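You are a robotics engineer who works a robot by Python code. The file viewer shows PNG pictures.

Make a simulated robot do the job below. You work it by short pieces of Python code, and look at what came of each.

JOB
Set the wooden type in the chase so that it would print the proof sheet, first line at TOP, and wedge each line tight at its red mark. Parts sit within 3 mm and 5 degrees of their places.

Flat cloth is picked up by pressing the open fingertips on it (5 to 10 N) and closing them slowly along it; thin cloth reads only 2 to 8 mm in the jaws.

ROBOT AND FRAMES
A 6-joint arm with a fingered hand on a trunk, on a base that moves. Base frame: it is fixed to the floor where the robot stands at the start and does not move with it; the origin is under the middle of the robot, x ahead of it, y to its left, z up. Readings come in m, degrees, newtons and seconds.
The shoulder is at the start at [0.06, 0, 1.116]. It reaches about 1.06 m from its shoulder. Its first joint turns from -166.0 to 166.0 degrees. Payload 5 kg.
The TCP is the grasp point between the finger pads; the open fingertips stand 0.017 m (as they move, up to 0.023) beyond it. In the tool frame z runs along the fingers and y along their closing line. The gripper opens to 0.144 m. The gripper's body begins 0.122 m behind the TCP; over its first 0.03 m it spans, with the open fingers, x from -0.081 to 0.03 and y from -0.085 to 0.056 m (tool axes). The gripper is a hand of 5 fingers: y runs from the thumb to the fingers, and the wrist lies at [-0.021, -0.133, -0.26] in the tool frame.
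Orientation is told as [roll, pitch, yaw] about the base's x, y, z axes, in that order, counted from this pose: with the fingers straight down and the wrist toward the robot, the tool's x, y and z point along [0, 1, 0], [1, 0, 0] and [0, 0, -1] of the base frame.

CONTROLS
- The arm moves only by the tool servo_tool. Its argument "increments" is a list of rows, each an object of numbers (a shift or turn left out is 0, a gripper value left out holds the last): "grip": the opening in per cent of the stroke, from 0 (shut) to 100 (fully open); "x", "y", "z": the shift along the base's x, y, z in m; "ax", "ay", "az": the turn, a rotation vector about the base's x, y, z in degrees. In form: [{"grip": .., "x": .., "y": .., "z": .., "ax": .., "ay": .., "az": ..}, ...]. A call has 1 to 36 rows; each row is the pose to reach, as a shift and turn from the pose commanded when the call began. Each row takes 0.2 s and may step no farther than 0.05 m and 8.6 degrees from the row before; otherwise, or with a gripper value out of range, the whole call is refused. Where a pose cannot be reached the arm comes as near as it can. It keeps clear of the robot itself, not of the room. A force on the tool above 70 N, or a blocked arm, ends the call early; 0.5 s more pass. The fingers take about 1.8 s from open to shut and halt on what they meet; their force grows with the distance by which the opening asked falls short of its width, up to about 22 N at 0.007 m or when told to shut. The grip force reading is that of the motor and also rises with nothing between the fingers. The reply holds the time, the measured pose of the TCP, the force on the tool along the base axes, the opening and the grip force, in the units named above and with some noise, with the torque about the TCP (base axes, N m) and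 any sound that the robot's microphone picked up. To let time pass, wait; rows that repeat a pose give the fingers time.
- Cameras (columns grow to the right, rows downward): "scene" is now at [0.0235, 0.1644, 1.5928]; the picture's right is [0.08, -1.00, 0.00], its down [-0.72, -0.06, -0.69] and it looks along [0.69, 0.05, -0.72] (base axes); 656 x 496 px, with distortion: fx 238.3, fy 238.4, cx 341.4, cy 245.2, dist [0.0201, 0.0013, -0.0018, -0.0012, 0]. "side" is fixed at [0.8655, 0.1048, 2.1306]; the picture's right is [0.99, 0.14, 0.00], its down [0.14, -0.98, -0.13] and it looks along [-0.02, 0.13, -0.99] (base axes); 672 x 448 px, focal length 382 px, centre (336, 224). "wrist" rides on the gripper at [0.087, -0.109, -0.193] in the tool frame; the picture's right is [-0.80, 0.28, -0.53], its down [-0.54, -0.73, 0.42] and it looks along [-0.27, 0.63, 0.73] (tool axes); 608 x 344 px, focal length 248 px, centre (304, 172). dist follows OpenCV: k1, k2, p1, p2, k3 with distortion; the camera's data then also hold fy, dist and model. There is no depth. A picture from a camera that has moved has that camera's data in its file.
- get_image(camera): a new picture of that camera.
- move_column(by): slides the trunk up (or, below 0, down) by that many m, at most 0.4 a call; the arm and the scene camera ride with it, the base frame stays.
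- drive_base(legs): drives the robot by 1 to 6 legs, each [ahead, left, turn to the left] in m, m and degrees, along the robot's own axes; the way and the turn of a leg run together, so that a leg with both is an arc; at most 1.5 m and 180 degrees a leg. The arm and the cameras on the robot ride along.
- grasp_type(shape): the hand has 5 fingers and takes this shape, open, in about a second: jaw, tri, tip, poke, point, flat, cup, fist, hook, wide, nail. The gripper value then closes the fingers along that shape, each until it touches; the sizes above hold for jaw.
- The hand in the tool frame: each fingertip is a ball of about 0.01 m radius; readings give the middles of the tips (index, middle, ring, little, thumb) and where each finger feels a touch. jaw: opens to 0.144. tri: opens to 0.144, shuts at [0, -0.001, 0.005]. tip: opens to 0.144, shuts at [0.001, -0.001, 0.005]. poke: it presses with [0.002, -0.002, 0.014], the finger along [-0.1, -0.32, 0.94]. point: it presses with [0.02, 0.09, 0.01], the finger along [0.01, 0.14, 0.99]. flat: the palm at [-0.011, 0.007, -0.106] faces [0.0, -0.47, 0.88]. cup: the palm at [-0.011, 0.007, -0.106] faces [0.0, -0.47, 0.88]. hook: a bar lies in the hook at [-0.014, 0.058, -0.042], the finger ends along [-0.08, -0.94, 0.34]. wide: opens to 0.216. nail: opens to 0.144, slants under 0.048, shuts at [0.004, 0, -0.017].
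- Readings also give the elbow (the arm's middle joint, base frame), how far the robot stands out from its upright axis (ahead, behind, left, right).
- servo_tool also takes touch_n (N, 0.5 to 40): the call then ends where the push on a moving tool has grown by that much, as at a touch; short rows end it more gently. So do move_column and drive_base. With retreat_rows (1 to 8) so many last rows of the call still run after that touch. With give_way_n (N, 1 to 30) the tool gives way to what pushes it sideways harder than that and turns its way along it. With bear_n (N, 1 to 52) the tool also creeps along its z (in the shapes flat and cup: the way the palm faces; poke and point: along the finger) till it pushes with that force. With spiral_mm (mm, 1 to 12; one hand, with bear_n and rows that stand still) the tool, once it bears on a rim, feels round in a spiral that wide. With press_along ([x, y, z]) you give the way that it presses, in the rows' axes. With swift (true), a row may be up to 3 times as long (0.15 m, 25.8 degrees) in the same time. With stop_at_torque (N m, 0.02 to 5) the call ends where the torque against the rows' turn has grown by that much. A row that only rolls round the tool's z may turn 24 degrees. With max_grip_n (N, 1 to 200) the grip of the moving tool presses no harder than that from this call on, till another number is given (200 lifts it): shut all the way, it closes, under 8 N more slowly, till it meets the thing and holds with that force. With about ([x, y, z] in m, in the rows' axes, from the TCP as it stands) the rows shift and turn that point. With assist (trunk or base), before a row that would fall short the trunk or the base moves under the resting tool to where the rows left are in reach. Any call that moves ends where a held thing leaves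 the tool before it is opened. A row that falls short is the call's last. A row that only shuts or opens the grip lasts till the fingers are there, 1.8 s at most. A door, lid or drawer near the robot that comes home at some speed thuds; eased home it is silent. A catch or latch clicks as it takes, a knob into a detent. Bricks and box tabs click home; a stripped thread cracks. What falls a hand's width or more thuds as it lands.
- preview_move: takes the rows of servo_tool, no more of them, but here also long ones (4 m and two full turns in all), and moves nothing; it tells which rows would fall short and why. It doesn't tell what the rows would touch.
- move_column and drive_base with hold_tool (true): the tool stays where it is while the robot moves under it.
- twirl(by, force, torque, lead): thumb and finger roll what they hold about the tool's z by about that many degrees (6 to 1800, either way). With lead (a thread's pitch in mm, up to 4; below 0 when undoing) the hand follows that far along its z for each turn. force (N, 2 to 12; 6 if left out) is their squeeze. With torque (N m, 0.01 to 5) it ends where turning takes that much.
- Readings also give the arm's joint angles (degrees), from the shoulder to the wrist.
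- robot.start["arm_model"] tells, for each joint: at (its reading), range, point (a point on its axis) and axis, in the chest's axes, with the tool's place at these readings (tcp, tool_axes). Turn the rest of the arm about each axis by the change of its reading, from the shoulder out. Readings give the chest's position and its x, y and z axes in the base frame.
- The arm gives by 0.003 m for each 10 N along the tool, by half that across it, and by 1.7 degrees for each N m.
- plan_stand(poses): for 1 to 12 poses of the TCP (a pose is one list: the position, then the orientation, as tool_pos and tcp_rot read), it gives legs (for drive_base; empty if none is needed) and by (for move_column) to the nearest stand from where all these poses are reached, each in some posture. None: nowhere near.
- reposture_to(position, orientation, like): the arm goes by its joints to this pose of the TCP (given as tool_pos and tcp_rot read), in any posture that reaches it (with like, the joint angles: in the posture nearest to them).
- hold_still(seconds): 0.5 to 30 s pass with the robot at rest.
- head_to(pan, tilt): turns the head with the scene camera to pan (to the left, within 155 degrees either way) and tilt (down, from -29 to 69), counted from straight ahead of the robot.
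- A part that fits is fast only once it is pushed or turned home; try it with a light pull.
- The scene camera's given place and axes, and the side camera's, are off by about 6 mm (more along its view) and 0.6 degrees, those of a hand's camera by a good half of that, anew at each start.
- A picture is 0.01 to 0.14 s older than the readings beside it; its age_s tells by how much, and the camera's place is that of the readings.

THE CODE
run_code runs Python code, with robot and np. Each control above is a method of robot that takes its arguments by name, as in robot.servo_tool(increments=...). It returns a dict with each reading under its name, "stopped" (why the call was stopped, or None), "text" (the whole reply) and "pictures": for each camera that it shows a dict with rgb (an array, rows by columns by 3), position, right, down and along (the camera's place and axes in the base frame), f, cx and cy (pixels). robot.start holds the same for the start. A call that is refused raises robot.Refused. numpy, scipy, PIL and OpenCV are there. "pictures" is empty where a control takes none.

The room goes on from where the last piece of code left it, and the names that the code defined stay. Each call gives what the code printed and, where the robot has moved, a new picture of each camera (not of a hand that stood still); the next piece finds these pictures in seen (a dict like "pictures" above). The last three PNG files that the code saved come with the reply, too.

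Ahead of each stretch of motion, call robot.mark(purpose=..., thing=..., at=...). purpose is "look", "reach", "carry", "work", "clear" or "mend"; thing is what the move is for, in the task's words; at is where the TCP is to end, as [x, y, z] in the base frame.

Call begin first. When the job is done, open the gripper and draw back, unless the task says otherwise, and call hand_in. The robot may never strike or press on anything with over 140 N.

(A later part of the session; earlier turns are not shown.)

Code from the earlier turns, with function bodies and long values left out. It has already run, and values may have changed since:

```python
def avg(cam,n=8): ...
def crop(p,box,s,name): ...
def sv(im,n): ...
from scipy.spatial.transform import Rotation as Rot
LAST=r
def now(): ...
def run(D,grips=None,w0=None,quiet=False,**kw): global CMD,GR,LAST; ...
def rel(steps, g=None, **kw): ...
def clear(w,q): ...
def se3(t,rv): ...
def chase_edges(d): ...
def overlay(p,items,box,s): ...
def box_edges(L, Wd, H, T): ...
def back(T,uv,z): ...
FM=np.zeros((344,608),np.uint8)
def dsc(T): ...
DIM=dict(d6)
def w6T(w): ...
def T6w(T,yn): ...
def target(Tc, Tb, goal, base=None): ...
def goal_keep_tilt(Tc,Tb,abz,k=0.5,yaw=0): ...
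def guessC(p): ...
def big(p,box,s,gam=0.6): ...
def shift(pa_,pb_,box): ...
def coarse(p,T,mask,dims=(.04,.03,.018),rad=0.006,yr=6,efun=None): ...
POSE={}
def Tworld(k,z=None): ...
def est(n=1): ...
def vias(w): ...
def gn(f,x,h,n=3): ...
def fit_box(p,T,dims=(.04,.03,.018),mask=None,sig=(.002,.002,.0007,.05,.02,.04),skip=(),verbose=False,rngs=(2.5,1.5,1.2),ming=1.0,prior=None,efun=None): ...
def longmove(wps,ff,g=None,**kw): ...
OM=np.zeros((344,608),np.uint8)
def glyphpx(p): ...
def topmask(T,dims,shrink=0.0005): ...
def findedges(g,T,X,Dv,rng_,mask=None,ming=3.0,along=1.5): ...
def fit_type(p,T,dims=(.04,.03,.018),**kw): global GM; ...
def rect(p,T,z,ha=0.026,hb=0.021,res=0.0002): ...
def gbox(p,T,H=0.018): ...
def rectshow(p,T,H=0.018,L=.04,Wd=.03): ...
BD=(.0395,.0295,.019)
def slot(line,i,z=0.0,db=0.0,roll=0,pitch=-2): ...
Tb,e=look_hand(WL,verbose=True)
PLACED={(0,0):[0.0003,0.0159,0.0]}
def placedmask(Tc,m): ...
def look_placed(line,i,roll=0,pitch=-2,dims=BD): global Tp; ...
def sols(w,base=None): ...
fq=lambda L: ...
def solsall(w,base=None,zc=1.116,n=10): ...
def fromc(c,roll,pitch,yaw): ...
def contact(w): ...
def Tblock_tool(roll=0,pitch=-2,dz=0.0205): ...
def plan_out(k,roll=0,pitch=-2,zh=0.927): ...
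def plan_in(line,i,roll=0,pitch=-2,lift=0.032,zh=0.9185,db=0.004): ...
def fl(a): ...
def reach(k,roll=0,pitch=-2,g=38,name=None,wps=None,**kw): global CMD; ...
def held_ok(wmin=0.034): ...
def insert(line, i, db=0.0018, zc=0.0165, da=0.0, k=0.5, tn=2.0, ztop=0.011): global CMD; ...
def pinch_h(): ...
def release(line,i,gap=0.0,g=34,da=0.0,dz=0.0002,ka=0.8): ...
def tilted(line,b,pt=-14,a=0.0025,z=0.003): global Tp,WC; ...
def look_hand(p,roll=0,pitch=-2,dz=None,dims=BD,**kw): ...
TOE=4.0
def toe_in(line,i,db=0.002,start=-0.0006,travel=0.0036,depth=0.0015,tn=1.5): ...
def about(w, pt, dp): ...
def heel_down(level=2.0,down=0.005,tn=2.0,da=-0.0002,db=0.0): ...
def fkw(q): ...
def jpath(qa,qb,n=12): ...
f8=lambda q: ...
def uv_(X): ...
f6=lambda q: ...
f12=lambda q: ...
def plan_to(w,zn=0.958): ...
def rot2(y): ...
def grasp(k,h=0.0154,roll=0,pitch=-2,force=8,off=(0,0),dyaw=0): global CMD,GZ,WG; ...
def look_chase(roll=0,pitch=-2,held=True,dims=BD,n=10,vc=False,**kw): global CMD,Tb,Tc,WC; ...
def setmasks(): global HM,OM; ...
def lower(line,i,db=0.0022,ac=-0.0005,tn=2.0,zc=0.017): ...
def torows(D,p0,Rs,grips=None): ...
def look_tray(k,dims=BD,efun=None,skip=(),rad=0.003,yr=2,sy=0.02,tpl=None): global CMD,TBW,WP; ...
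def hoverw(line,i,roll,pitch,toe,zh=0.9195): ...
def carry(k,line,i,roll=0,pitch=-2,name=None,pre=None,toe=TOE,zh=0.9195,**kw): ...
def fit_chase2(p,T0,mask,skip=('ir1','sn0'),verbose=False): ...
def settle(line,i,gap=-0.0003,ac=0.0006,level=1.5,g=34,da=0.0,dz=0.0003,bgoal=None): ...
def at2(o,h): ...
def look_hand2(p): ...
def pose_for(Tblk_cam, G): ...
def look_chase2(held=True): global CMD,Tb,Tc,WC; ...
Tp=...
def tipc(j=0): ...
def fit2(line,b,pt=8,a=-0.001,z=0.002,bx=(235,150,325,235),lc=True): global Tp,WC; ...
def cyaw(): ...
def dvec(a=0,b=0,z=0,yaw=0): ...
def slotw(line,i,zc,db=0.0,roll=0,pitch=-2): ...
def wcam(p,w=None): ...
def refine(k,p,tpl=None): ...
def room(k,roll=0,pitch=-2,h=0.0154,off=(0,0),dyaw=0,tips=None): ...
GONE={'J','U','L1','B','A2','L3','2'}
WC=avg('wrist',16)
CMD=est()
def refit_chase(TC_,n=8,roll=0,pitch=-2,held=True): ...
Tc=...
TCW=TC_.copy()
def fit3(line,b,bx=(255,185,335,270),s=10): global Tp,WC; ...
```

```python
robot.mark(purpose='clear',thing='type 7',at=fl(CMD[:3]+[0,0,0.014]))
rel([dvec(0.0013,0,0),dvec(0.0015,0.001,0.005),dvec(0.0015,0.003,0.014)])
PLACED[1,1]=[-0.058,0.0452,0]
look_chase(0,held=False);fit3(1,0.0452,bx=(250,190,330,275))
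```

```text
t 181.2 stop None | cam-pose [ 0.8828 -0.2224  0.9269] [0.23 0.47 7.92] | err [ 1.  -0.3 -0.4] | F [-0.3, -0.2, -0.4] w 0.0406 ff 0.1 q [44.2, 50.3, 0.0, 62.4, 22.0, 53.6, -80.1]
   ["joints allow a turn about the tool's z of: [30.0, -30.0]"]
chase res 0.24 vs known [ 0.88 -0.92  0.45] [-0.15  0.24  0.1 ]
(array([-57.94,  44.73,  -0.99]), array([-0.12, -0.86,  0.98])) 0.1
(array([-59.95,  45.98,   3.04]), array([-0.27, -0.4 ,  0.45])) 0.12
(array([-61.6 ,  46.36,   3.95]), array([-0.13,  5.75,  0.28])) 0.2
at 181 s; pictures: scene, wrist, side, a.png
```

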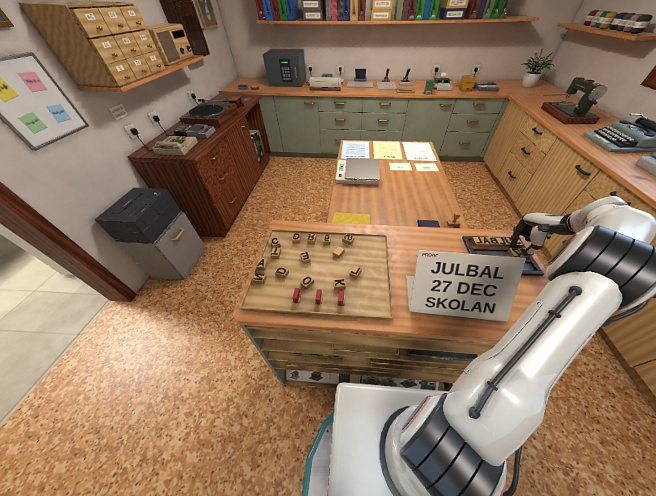

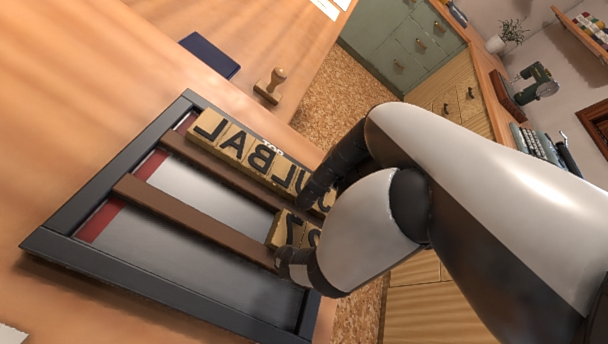

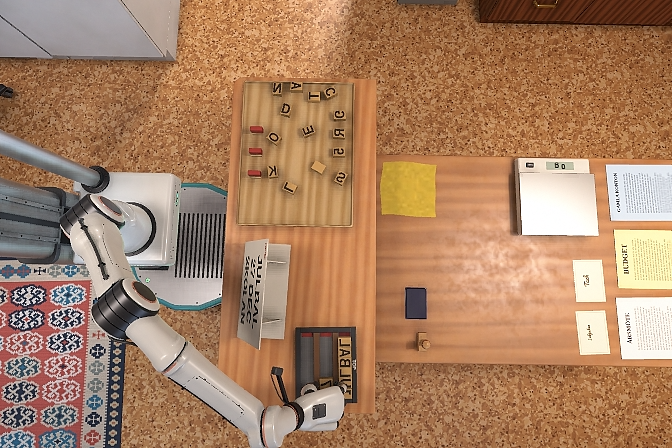

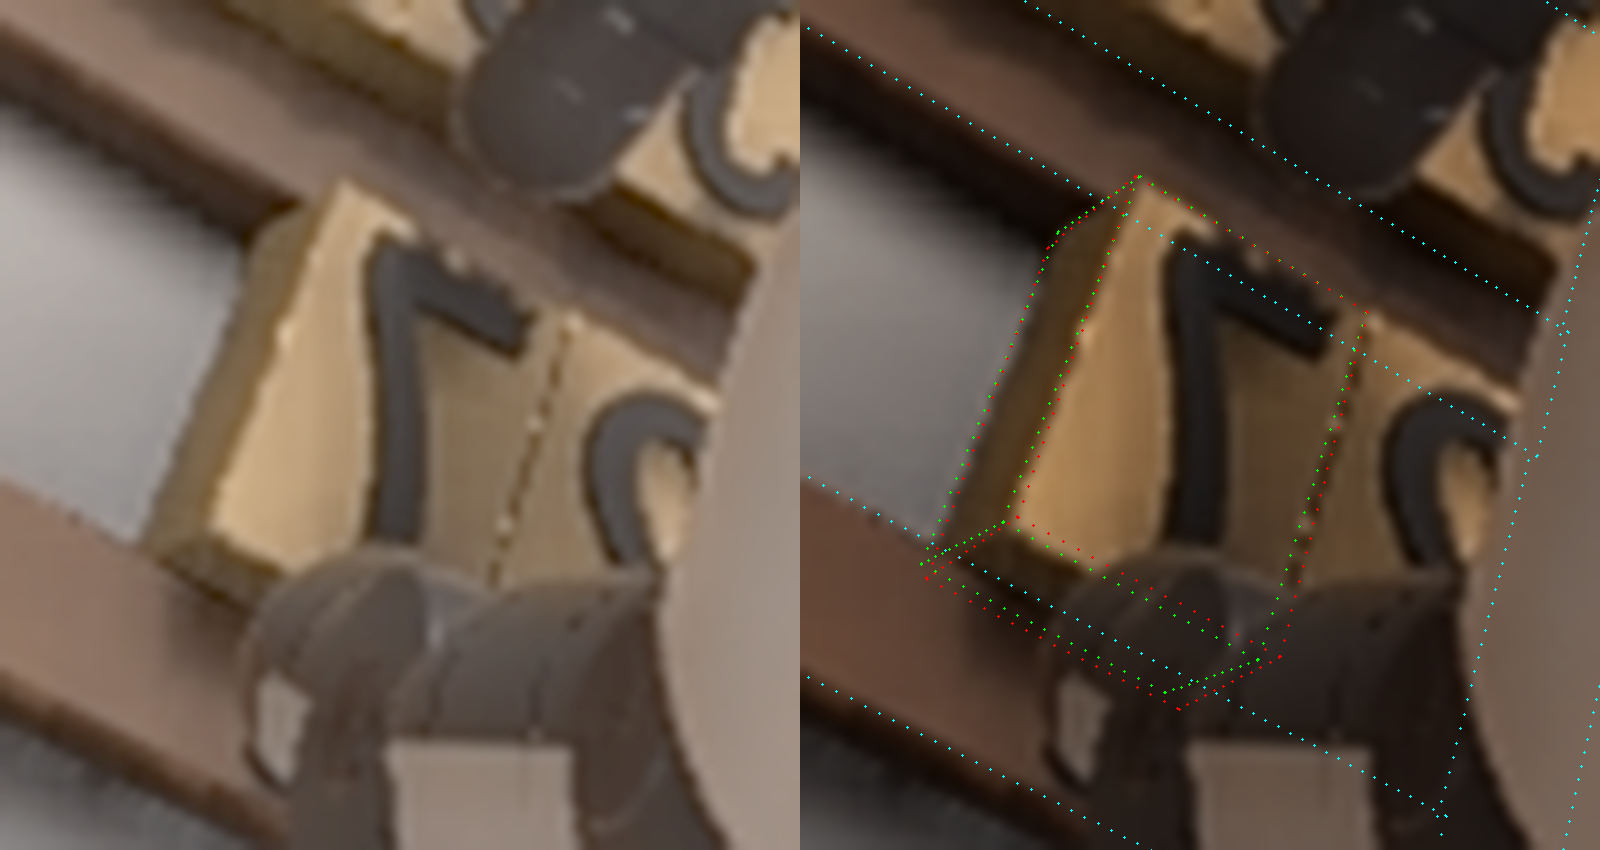

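```python
PLACED[1,1]=[-0.058,0.045,0]
TCW=TCW@se3([0.0004,-0.0005,0],[0,0,np.radians(0.05)])
k='sp'
for r_ in (-10,0,10):
    w_=fromc(np.r_[POSE[k][:2],0.927],r_,-2,POSE[k][2]);print(r_,[np.round(q) for q in sols(w_)])
    w_=hoverw(1,2,r_,-2,TOE);print('   chase',[(np.round(q),clear(w_,q)) for q in sols(w_)])
wps=plan_out(k,0);wps[0]=CMD+dvec(0,0.01,0.018)
print(np.round(wps,3))
reach('sp',0,name='space block',wps=wps)
look_tray('sp')
crop(WP,(230,160,360,290),6,'b.png')
```

```text
-10 [array([-34.,  31.,  96., -68.,  63.,  73.])]
   chase [(array([ 39.,  42.,  77.,  21.,  36., -75.]), (np.float64(0.05134582820732644), 'cam'))]
0 [array([-31.,  25., 105., -67.,  49.,  86.])]
   chase [(array([ 42.,  47.,  68.,  21.,  51., -78.]), (np.float64(0.06342796466349662), 'cam'))]
10 [array([-28.,  21., 113., -71.,  36., 102.])]
   chase [(array([ 45.,  54.,  56.,  20.,  65., -79.]), (np.float64(0.08364094355769941), 'cam'))]
[[  0.881  -0.212   0.945   0.217   0.563   7.875]
 [  0.896   0.009   0.962   0.109  -2.      4.698]
 [  0.818   0.231   0.975   0.     -2.     -4.509]
 [  0.769   0.422   0.958   0.     -2.    -20.39 ]
 [  0.763   0.447   0.932   0.     -2.    -21.771]]
rows 21 ikerr 0.0001 clear 0.067 arm4 qend [-31.  25. 105. -67.  49.  86.] min|q6| 16.0
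t 186.5 stop None | cam-pose [0.765  0.4469 0.9315] [ -0.4   -2.09 -21.54] | err [ 1.3 -0.6  0.2] | F [-0.2, -0.6, -0.7] w 0.0545 ff 0.1 q [-30.8, 25.1, 0.0, 104.7, -67.0, 49.0, 85.3]
   ["joints allow a turn about the tool's z of: [170.0, -30.0]"]
   real-wanted [ 1.8 -0.8 -0.7 -0.4 -0.1  0.2]
sp seen at [  0.764    0.4475 -22.8411] change [ 0.8  0.2 -1.1] res 0.16
at 187 s; pictures: scene, wrist, side, a.png, b.png
```

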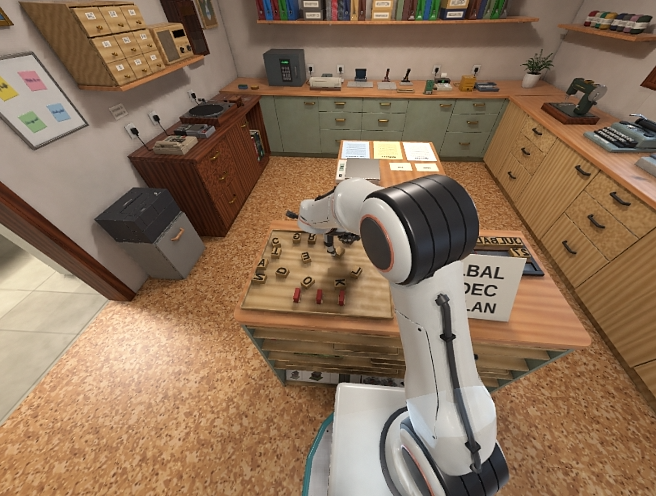

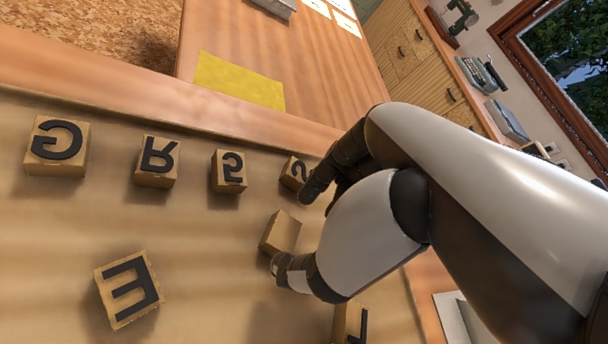

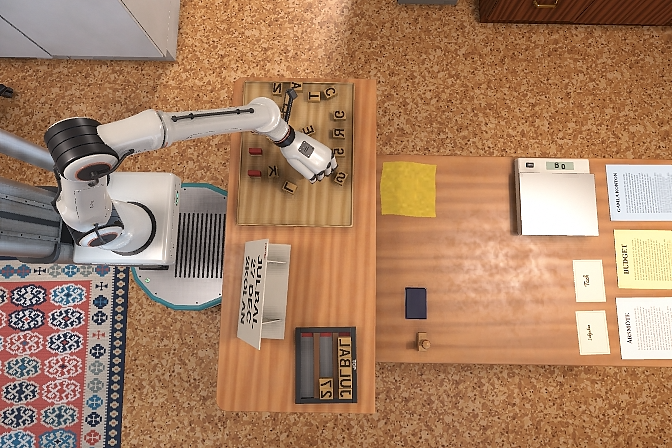

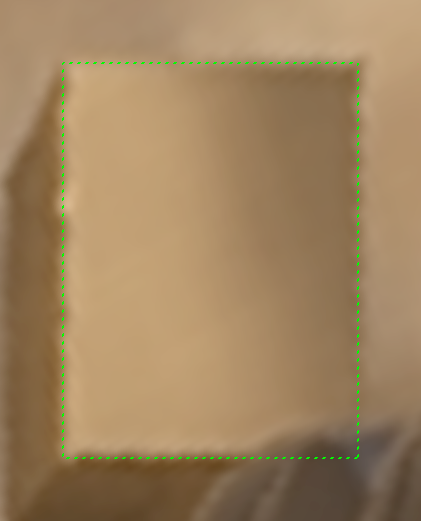

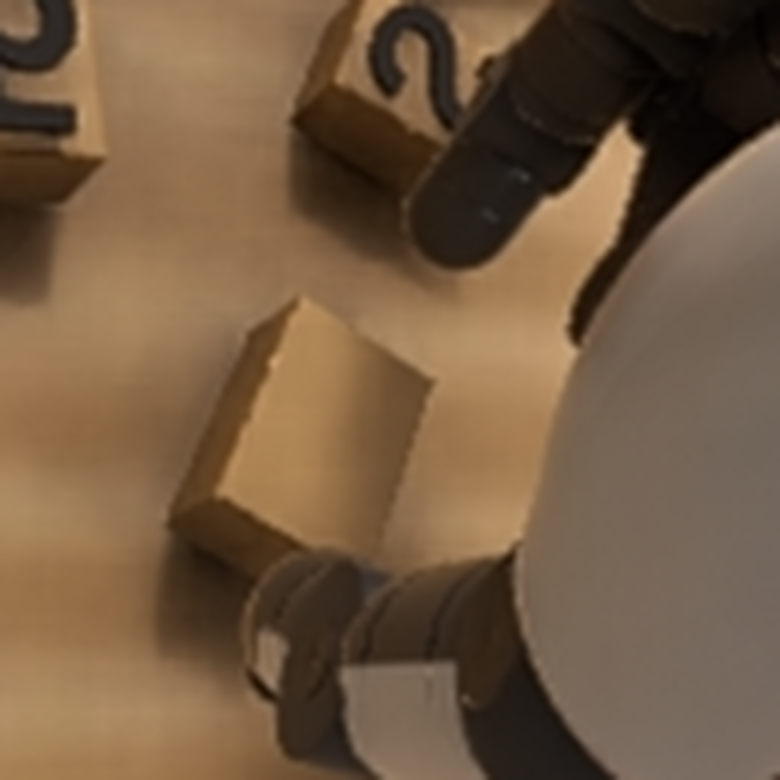

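```python
room('sp')
grasp('sp',roll=0);held_ok(0.032)
WG=avg('wrist',6);Tg,e=look_hand(WG,0);GONE.add('sp')
sv(overlay(WG,[(Tg,box_edges(*BD,Tg),(0,255,0))],(245,180,335,290),6),'b.png')
assert e<0.4
carry('sp',1,2,0,name='space block',zh=0.9215)
look_chase(0);print(pinch_h(),tipc(0),tipc(4))
```

```text
index centre to blocks [(15.6, 'sp'), (29.6, 'S'), (111.1, 'L2')] z 15.5 u,v 0.8439 0.3336
   thumb centre to blocks [(19.6, 'sp'), (86.5, 'E'), (91.4, 'L2')] z 14.9 u,v 0.7784 0.3706
t 189.0 stop None | cam-pose [0.7605 0.4501 0.9065] [  0.04  -2.06 -23.  ] | err [-1.7  1.9  0.3] | F [-0.1, 0.7, -0.1] w 0.0394 ff 8.1 q [-31.3, 27.5, 0.0, 105.2, -69.2, 48.0, 90.8]
   ['touch: [[-0.0001, 0.0172, 0.0045], -, -, -, [0.0, -0.0221, 0.0039]]', "joints allow a turn about the tool's z of: [170.0, -40.0]"]
   at grasp real-wanted [-1.1  1.3  0.2  0.  -0.1 -0.2]
   tips [0.0013, 0.0266, 0.0056] [-0.0006, -0.0307, 0.0045]
in hand vs nominal [-2.77 -0.56  0.05] [-0.1  -0.21  0.61] res 0.13 tips -1.8
rows 20 ikerr 0.0001 clear 0.064 cam qend [ 42.  47.  68.  22.  51. -78.] min|q6| 17.0
t 194.1 stop None | cam-pose [ 0.8766 -0.1896  0.927 ] [0.27 2.13 8.01] | err [-2.2 -1.3  0.2] | F [0.8, 0.0, -0.7] w 0.0377 ff 8.3 q [41.9, 46.6, 0.0, 68.3, 21.3, 51.0, -77.5]
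   ['touch: [[0.0, 0.0192, 0.0051], -, -, -, [-0.0011, -0.0208, 0.0037]]', "joints allow a turn about the tool's z of: [30.0, -40.0]"]
   real-wanted [-3.6 -1.3  0.7  0.2  0.2 -0.4]
chase res 0.25 vs known [-0.21 -0.63 -0.14] [-0.09  0.18  0.15]
in hand vs nominal [-2.44 -0.94  0.1 ] [0.07 0.01 2.61] res 0.2 tips -1.9
held in chase [-61.09  79.08  20.5 ] [0.59 4.02 2.06]
[-57.634   79.9091  34.6873] [-32.2243  78.8644  32.7851] [-88.152   79.7105  35.6613]
at 194 s; pictures: scene, wrist, side, b.png, a.png
```

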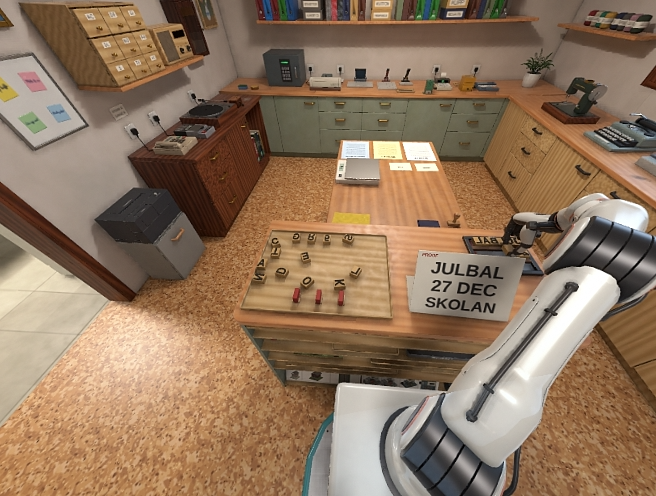

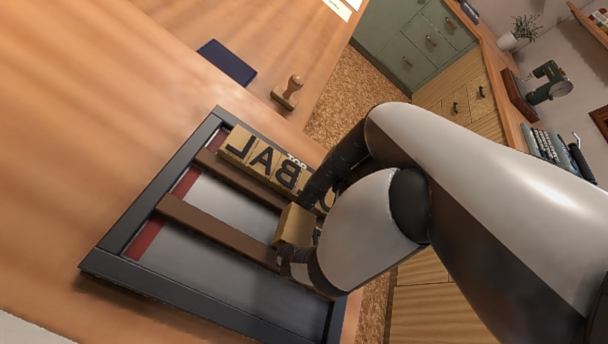

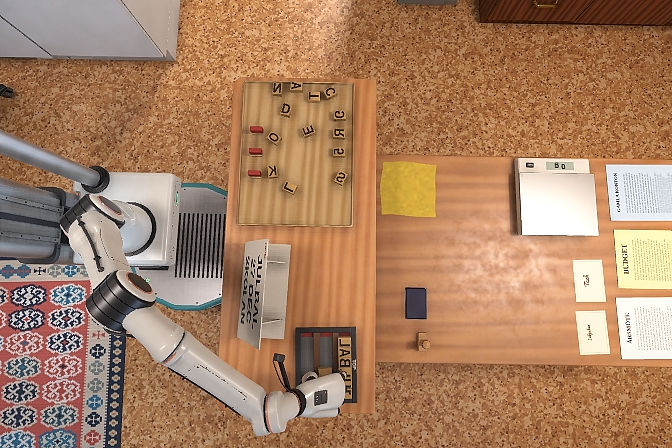

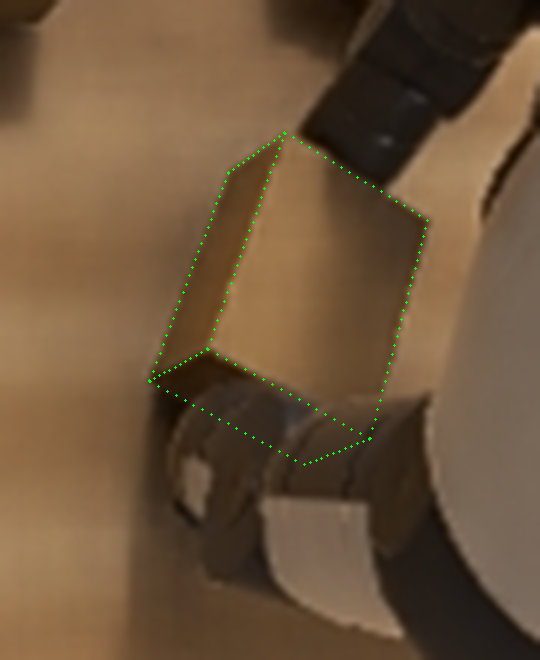

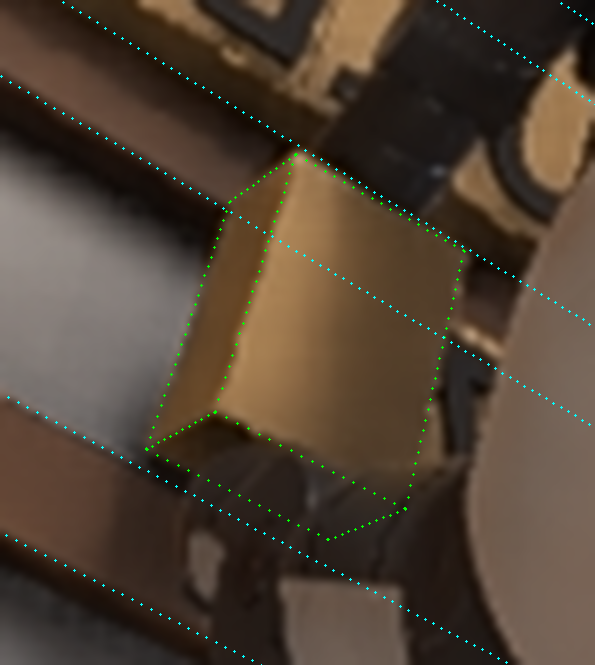

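```python
def showheld(bx=(250,175,335,275),s=8):
    print(pinch_h(),tipc(0),tipc(4))
    sv(np.hstack([big(WC,bx,s),overlay(WC,[(Tb,box_edges(*BD,Tb),(0,255,0)),(Tc,chase_edges(DIM),(0,255,255))],bx,s)]),'a.png')
lower(1,2,db=0.0022,ac=-0.0004)
look_chase(0);showheld()
```

```text
shift [ 3.  -1.6 -0.  -0.  -0.  -2.1]
t 196.0 stop stopped in row 7: the force on the tool changed by as much as was asked; the commanded pose now lies on the row's line, as far along as the tool got | cam-pose [ 0.8803 -0.1899  0.9148] [0.44 2.15 6.17] | err [1.  1.2 4.5] | F [-0.7, -1.0, 1.1] w 0.0378 ff 8.0 q [41.5, 47.7, 0.0, 68.2, 21.7, 48.8, -75.2]
   ['touch: [[0.0004, 0.0217, 0.006], -, -, -, [-0.0006, -0.0209, 0.0044]]', "joints allow a turn about the tool's z of: [20.0, -40.0]", "stopped in row 7: the force on the tool changed by as much as was asked; the commanded pose now lies on the row's line, as far along as the tool got"]
chase res 0.25 vs known [-0.31 -0.28 -0.25] [-0.11  0.16  0.1 ]
in hand vs nominal [-2.55 -0.5   0.18] [-0.06 -0.18  1.29] res 0.18 tips -1.6
held in chase [-57.11  78.51   8.14] [ 0.57  3.82 -1.07]
[-53.5487  78.7294  22.2417] [-28.1846  76.8861  20.3376] [-83.1258  79.2453  24.3782]
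at 196 s; pictures: scene, wrist, side, a.png
```

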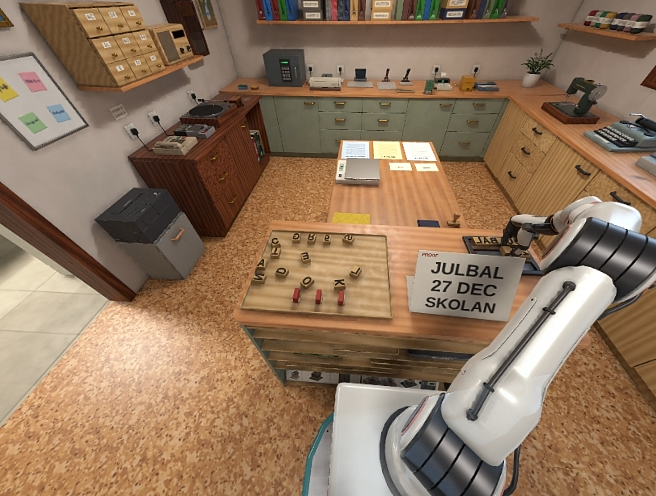

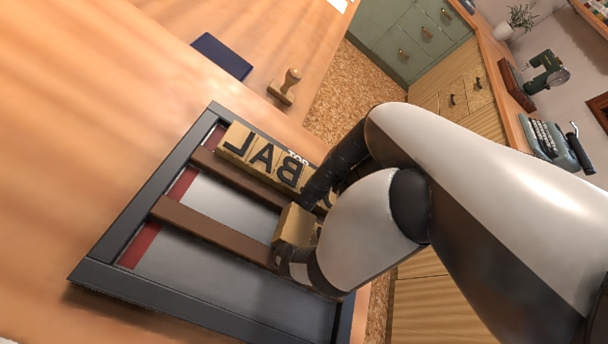

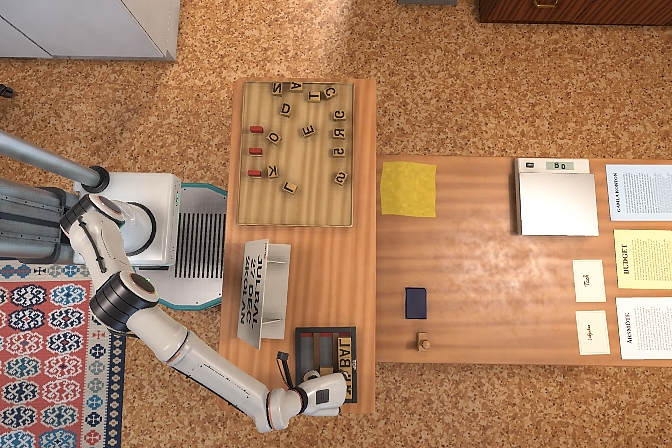

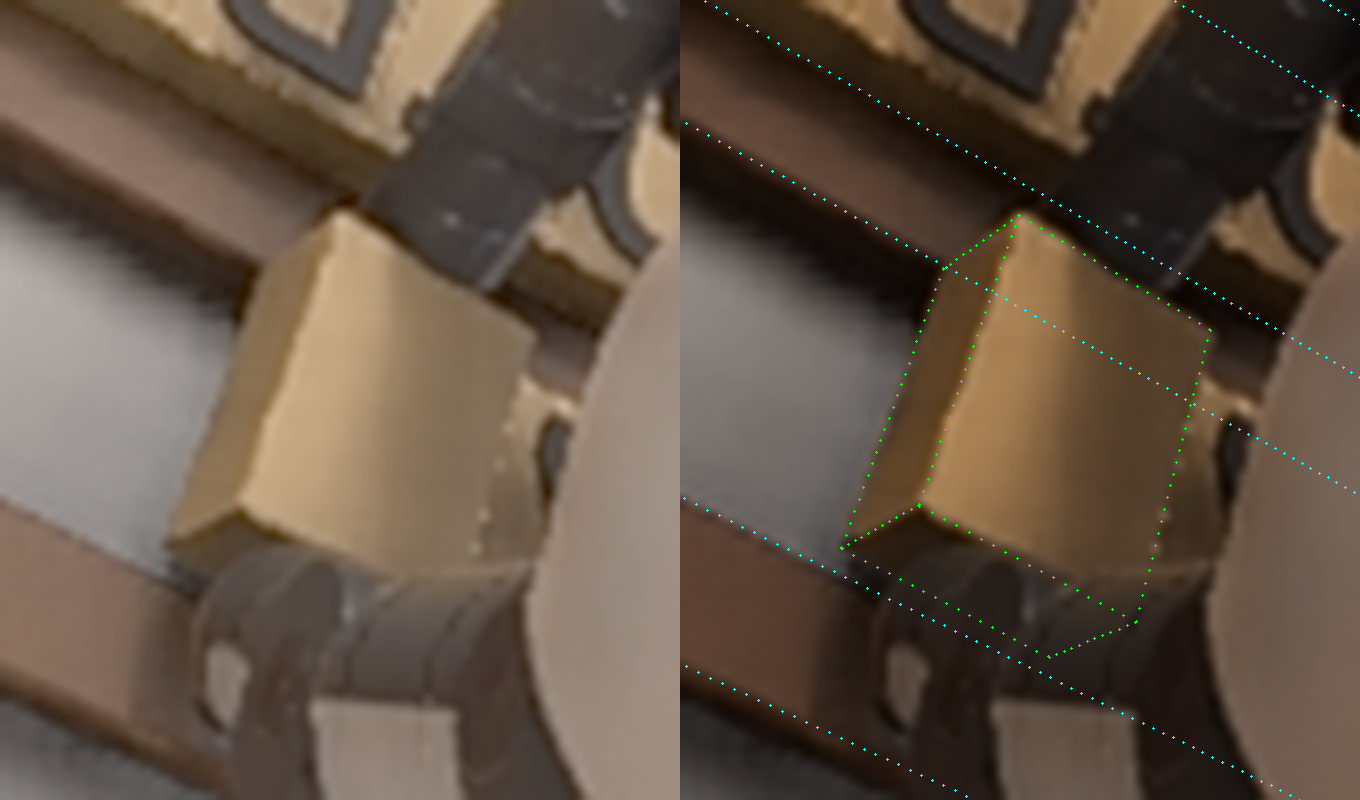

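```python
def lower2(line,i,db=0.0015,ac=0.0,tn=2.0,zc=0.018,fy=0.8):
    Q=np.linalg.inv(Tc)@Tb;e=Rot.from_matrix(Q[:3,:3]).as_euler('xyz');b0=(PLACED[line,i-1][1]+0.03 if i else 0.015)+db
    G=np.eye(4);G[:3,:3]=Rot.from_euler('xyz',[e[0],e[1],e[2]*(1-fy)]).as_matrix();G[:3,3]=[-0.058*line+ac,b0,Q[2,3]]
    d=target(Tc,Tb,G)-CMD;print('   shift',np.round(d*[1e3,1e3,1e3,1,1,1],1))
    h=pinch_h()[2]/1e3
    D=[CMD+d+[0,0,z-h,0,0,0] for z in [h+0.0003]+list(np.arange(h-0.0008,zc,-0.0011))]
    return run(np.array(D),touch_n=tn)
lower2(1,2,db=0.002,ac=-0.0002)
look_chase(0);showheld()
```

```text
shift [-0.9 -1.6  0.   0.   0.   0.9]
t 197.7 stop stopped in row 5: the force on the tool changed by as much as was asked; the commanded pose now lies on the row's line, as far along as the tool got | cam-pose [ 0.8794 -0.1903  0.9126] [0.52 2.06 7.04] | err [-0.   1.2  2.2] | F [1.2, -0.5, 2.5] w 0.0377 ff 8.1 q [41.8, 48.0, 0.0, 67.9, 22.0, 49.5, -76.7]
   ['touch: [[0.0015, 0.0194, 0.0074], -, -, -, [-0.0005, -0.0207, 0.0038]]', "joints allow a turn about the tool's z of: [20.0, -40.0]", "stopped in row 5: the force on the tool changed by as much as was asked; the commanded pose now lies on the row's line, as far along as the tool got"]
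chase res 0.25 vs known [ 0.6  -0.56 -0.5 ] [-0.16  0.18  0.1 ]
in hand vs nominal [-2.45 -0.57  0.11] [-0.09 -0.07  1.31] res 0.12 tips -1.6
held in chase [-58.51  77.71   6.15] [ 0.64  3.85 -0.16]
[-55.0675  78.0247  20.3337] [-29.6755  76.5738  18.4621] [-84.652   78.0834  22.4296]
at 198 s; pictures: scene, wrist, side, a.png
```

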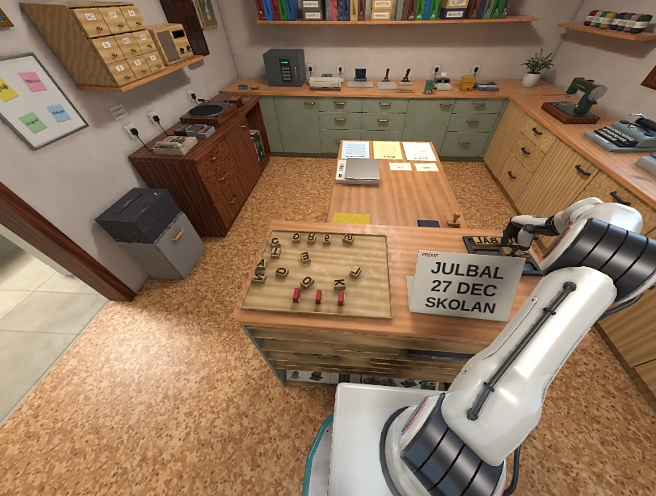

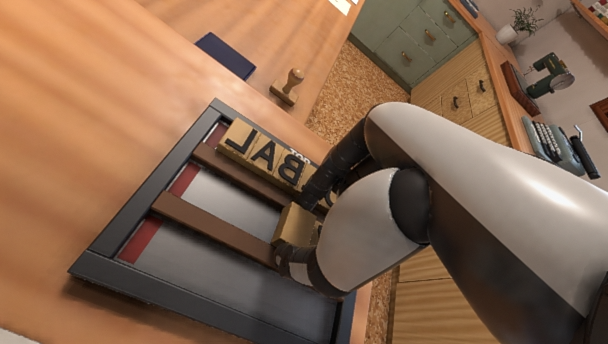

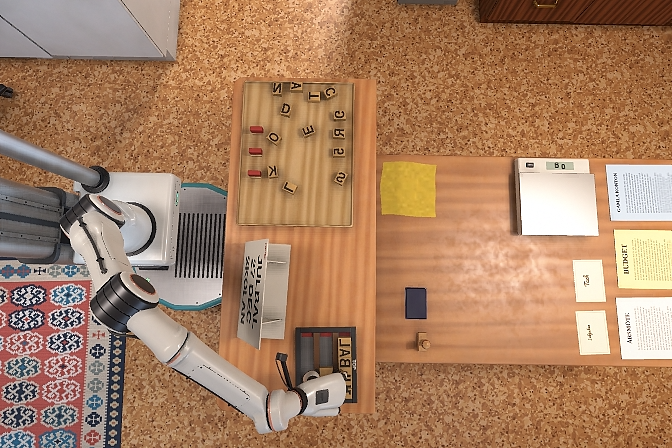

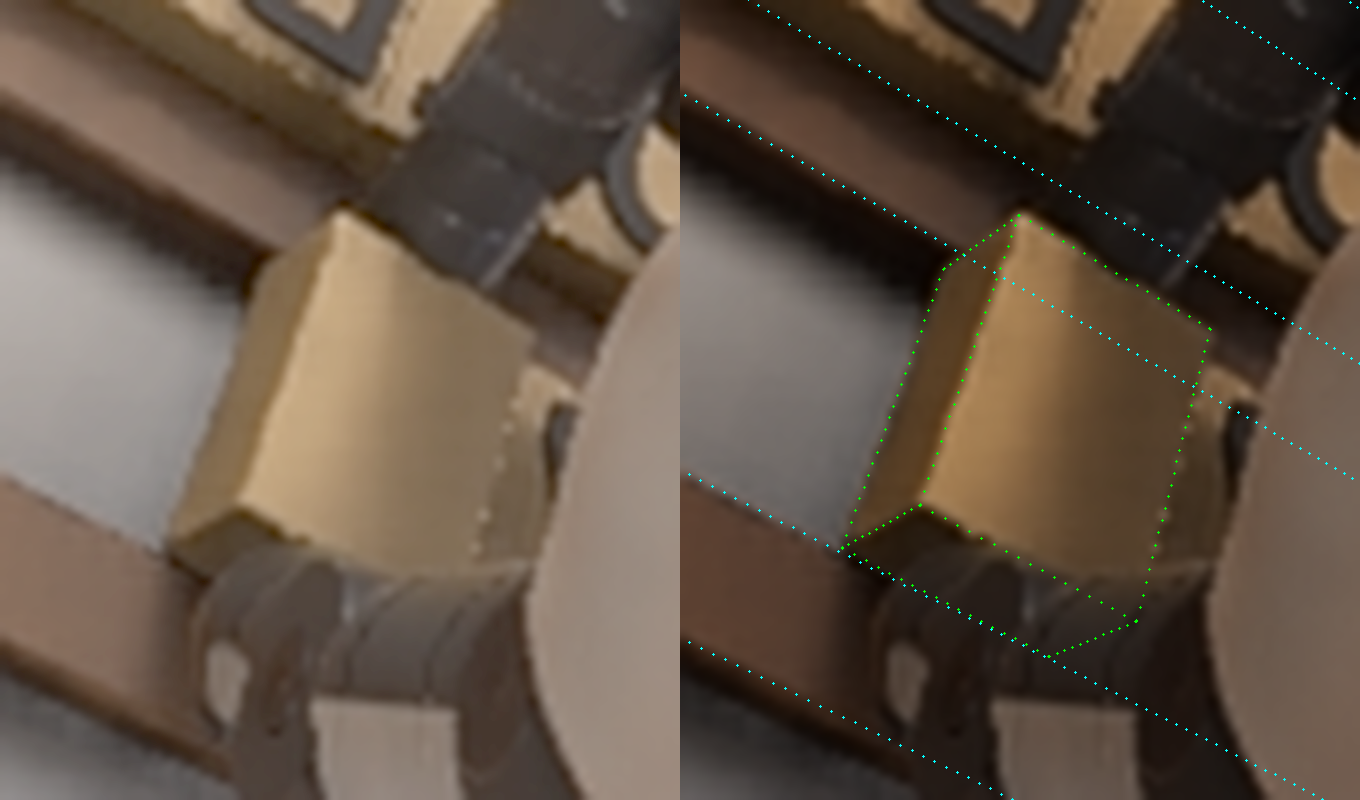

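```python
settle(1,2,gap=0.0002,ac=0.0004,level=2.0,g=28.5,da=-0.0026)
look_placed(1,2,0);print(pinch_h(),tipc(0),tipc(4));fit3(1,0.075)
```

```text
slide -2.5, across 0.9
t 199.1 stop None | cam-pose [ 0.8777 -0.1929  0.9134] [0.26 0.19 7.08] | err [-0.1  0.9  1.6] | F [0.5, 0.0, -0.3] w 0.0396 ff 0.1 q [42.5, 47.0, 0.0, 70.4, 26.5, 47.4, -80.3]
   ['touch: [[0.0007, 0.0227, 0.0099], -, -, -, -]', "joints allow a turn about the tool's z of: [20.0, -40.0]"]
chase res 0.33 vs known [ 0.09 -0.25  0.56] [-0.07  0.16  0.1 ]
{'ty1': (26, -0.38), 'by1': (25, -0.06), 'v11': (9, 0.31), 'v-11': (12, -0.18)}
placed 1 2 [-56.53  73.78  -0.5 ] [ 0.06 -0.05  1.09] res 0.31
[-56.8619  75.9244  19.8296] [-29.3015  75.2196  19.0103] [-89.3833  76.6574  20.5518]
(array([-55.05,  73.57,  -0.7 ]), array([ 0.22, -5.11,  1.76])) 0.14
(array([-57.19,  75.02,   3.54]), array([ 0.05, -6.22,  0.95])) 0.09
(array([-58.14,  75.22,   3.74]), array([ 0.39, -1.44,  0.94])) 0.2
at 199 s; pictures: scene, wrist, side, a.png
```

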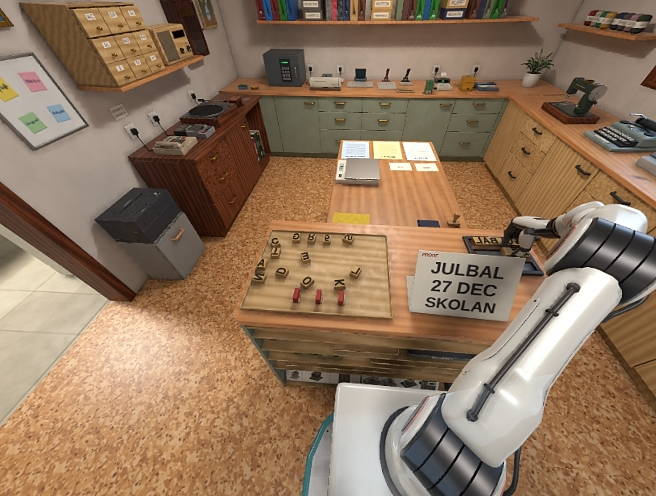

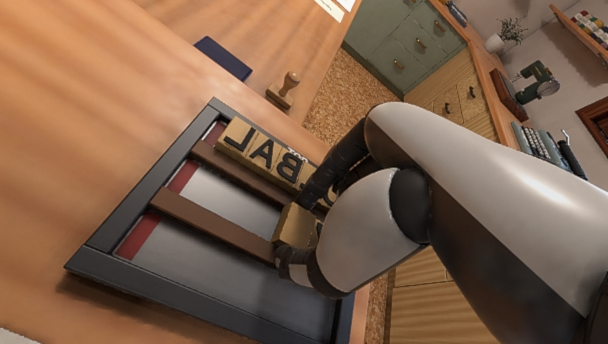

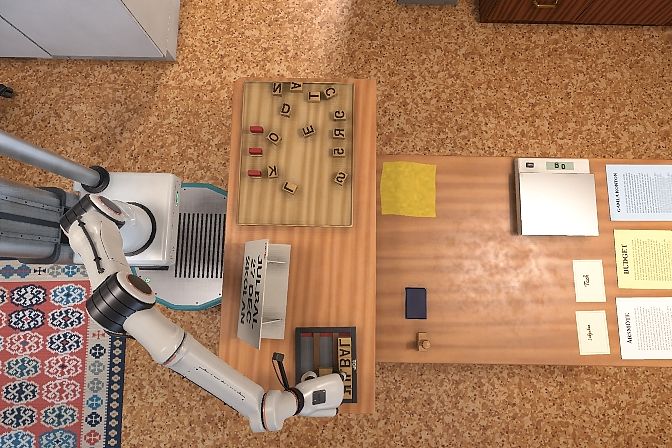

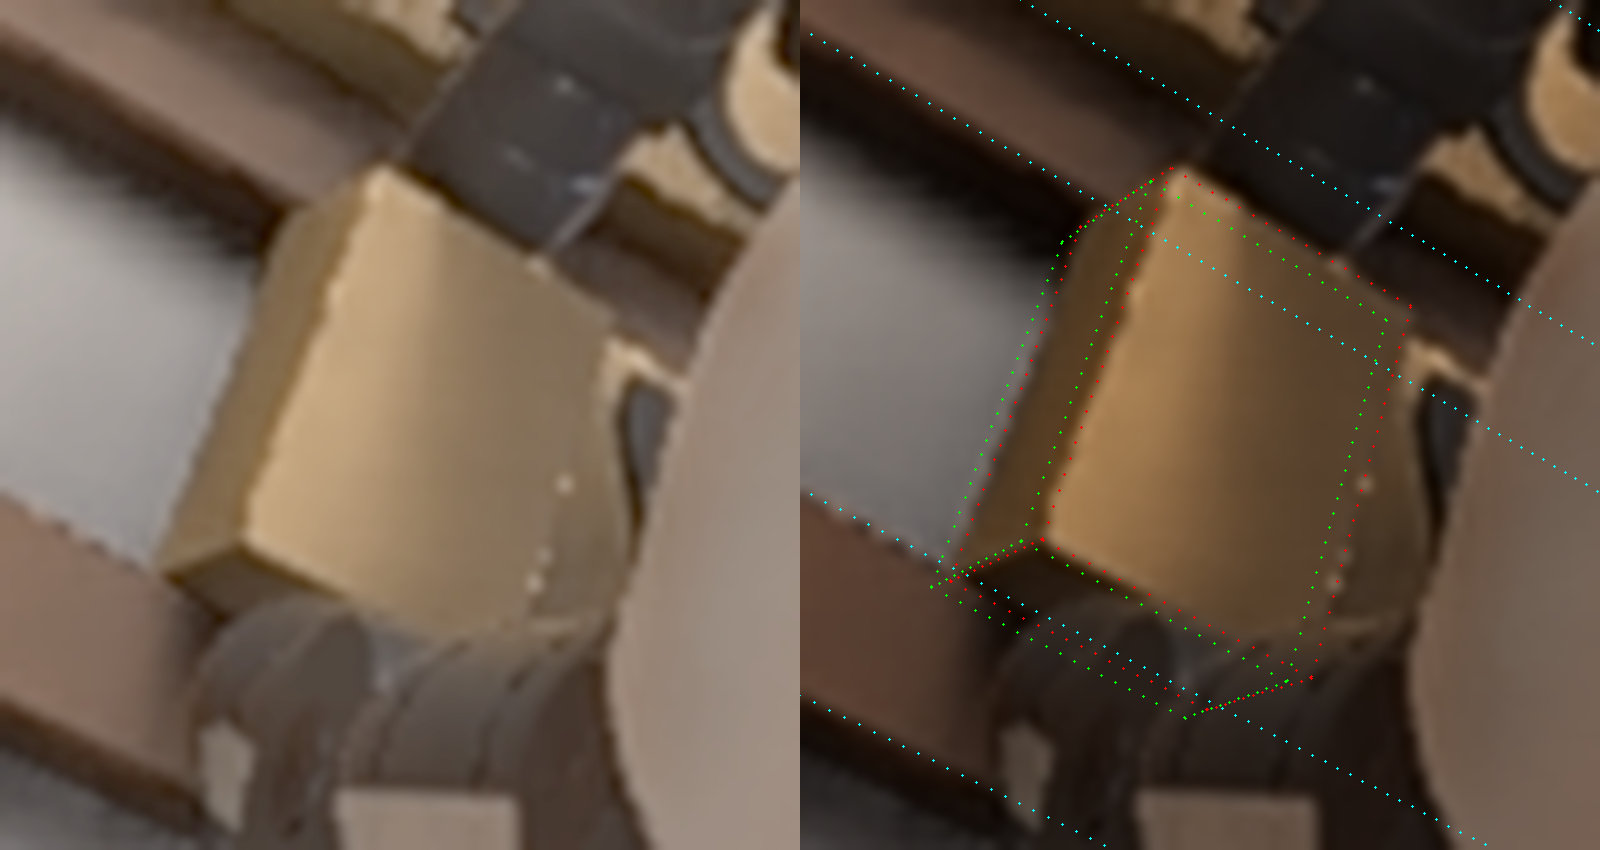

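```python
def lift(line,i,name,roll=0,fa=0.0013,b=None):
    robot.mark(purpose='clear',thing=name,at=fl(CMD[:3]+[0,0,0.014]))
    rel([dvec(fa,0,0),dvec(fa+.0002,0.0005,0.005),dvec(fa+.0002,0.003,0.014)])
    b=b or (PLACED[line,i-1][1]+0.03 if i else 0.015)
    PLACED[line,i]=[-0.058*line,b,0]
    look_chase(roll,held=False);fit3(line,b,bx=(250,190,335,280),s=9)
lift(1,2,'space block',fa=0.0015)
```

```text
t 200.2 stop None | cam-pose [ 0.8796 -0.1894  0.9251] [0.26 0.22 7.12] | err [ 0.7  0.5 -1.8] | F [-0.3, 0.3, -0.3] w 0.0424 ff 0.1 q [42.2, 45.9, 0.0, 70.4, 25.2, 48.2, -79.1]
   ['touch: [[-0.0002, 0.0186, 0.0049], -, -, -, [-0.0003, -0.0212, 0.0032]]', "joints allow a turn about the tool's z of: [20.0, -40.0]"]
chase res 0.29 vs known [0.66 0.03 0.11] [-0.06  0.15  0.17]
(array([-54.36,  72.52,  -0.71]), array([-0.48, -3.98,  0.68])) 0.34
(array([-56.27,  73.33,   3.96]), array([  0.22, -11.85,   3.34])) 0.36
(array([-56.66,  73.51,   3.13]), array([ 0.35, 11.07, -0.31])) 0.42
at 200 s; pictures: scene, wrist, side, a.png
```

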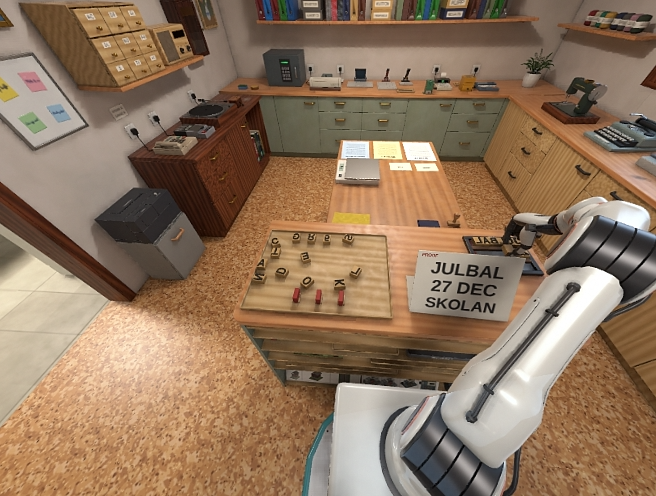

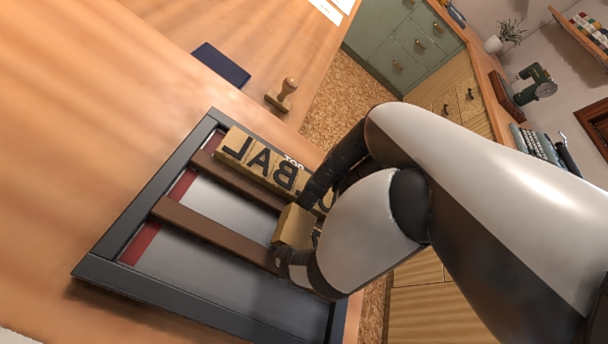

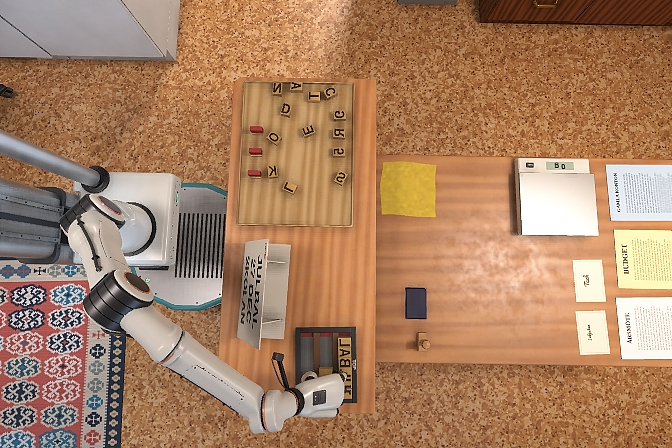

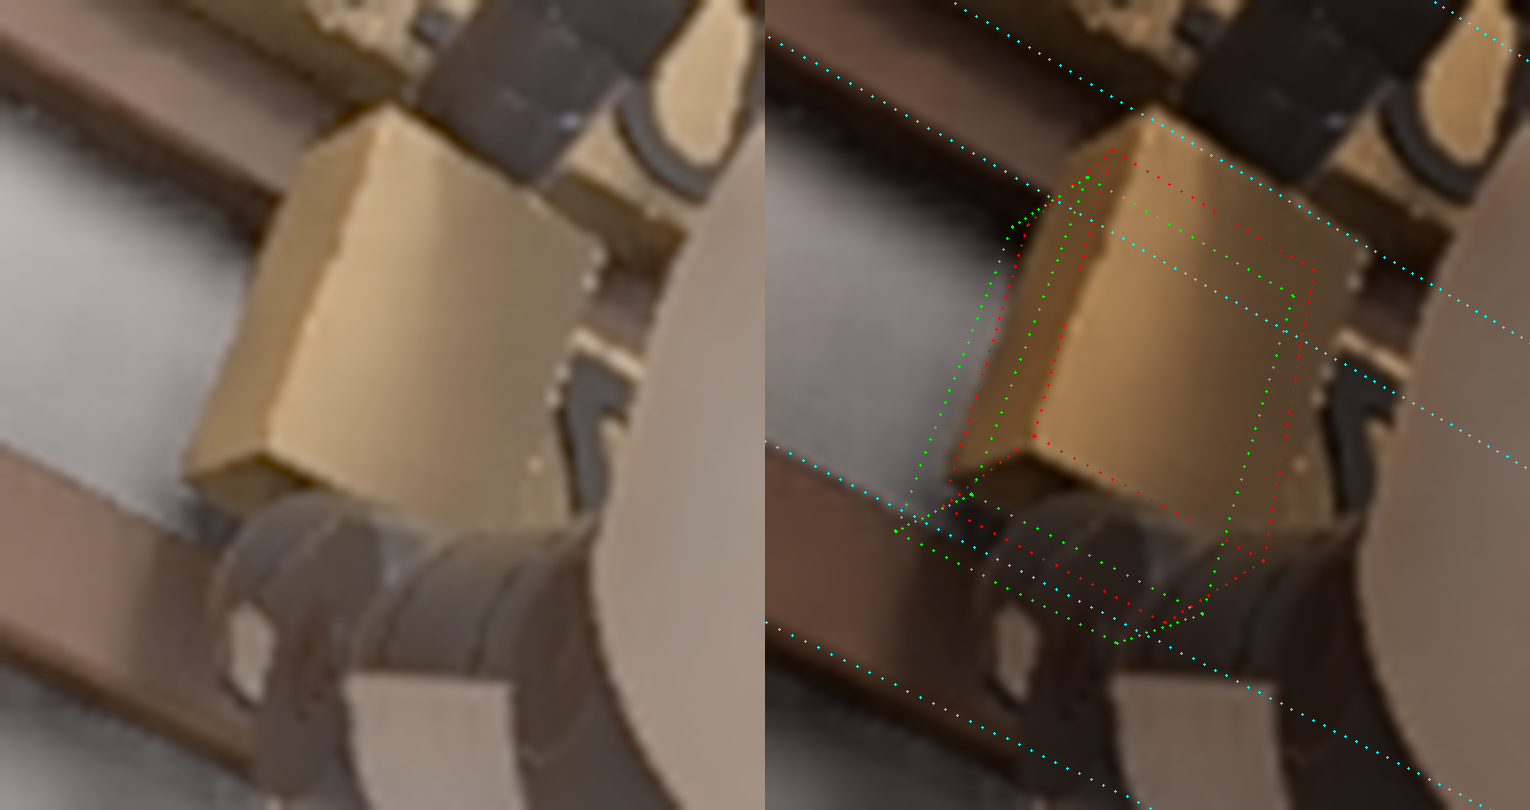

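```python
del PLACED[1,2]
print(LAST['fingertips'],tipc(0),tipc(4))
for pt_,z_ in((-4,0.015),(-6,0.016),(-2,0.014)):
    T0=Tc@se3([-0.056,0.078,z_],[0,np.radians(pt_),0])
    Tp,e=fit_type(WC,T0,BD,mask=FM,sig=(.002,.002,.002,.01,.06,.04),verbose=False);Q=np.linalg.inv(Tc)@Tp;print(dsc(Q),round(e,2), dsc(np.linalg.inv(Tb)@Tp))
bx=(250,185,335,275)
sv(overlay(WC,[(Tp,box_edges(*BD,Tp),(0,255,0)),(Tb,box_edges(*BD,Tb),(255,0,0)),(Tc,chase_edges(DIM),(0,255,255))],bx,9),'a.png')
```

```text
[[0.0002, 0.0265, 0.0047], [-0.0126, -0.002, -0.084], [-0.0356, -0.006, -0.093], [-0.0528, -0.0078, -0.0998], [-0.0001, -0.0322, 0.0041]] [-29.3385  78.2466  32.762 ] [-88.0247  79.5038  33.4643]
(array([-58.78,  79.37,  21.03]), array([ 0.47, -4.81,  0.31])) 0.14 (array([-0.38,  1.06,  2.59]), array([ 0.24, -6.83,  0.54]))
(array([-58.54,  79.2 ,  20.29]), array([ 0.59, -4.6 ,  0.39])) 0.15 (array([-0.12,  0.89,  1.86]), array([ 0.35, -6.63,  0.62]))
(array([-58.67,  79.27,  20.77]), array([ 0.49, -4.64,  0.33])) 0.15 (array([-0.26,  0.96,  2.33]), array([ 0.25, -6.66,  0.56]))
at 200 s; pictures: a.png
```

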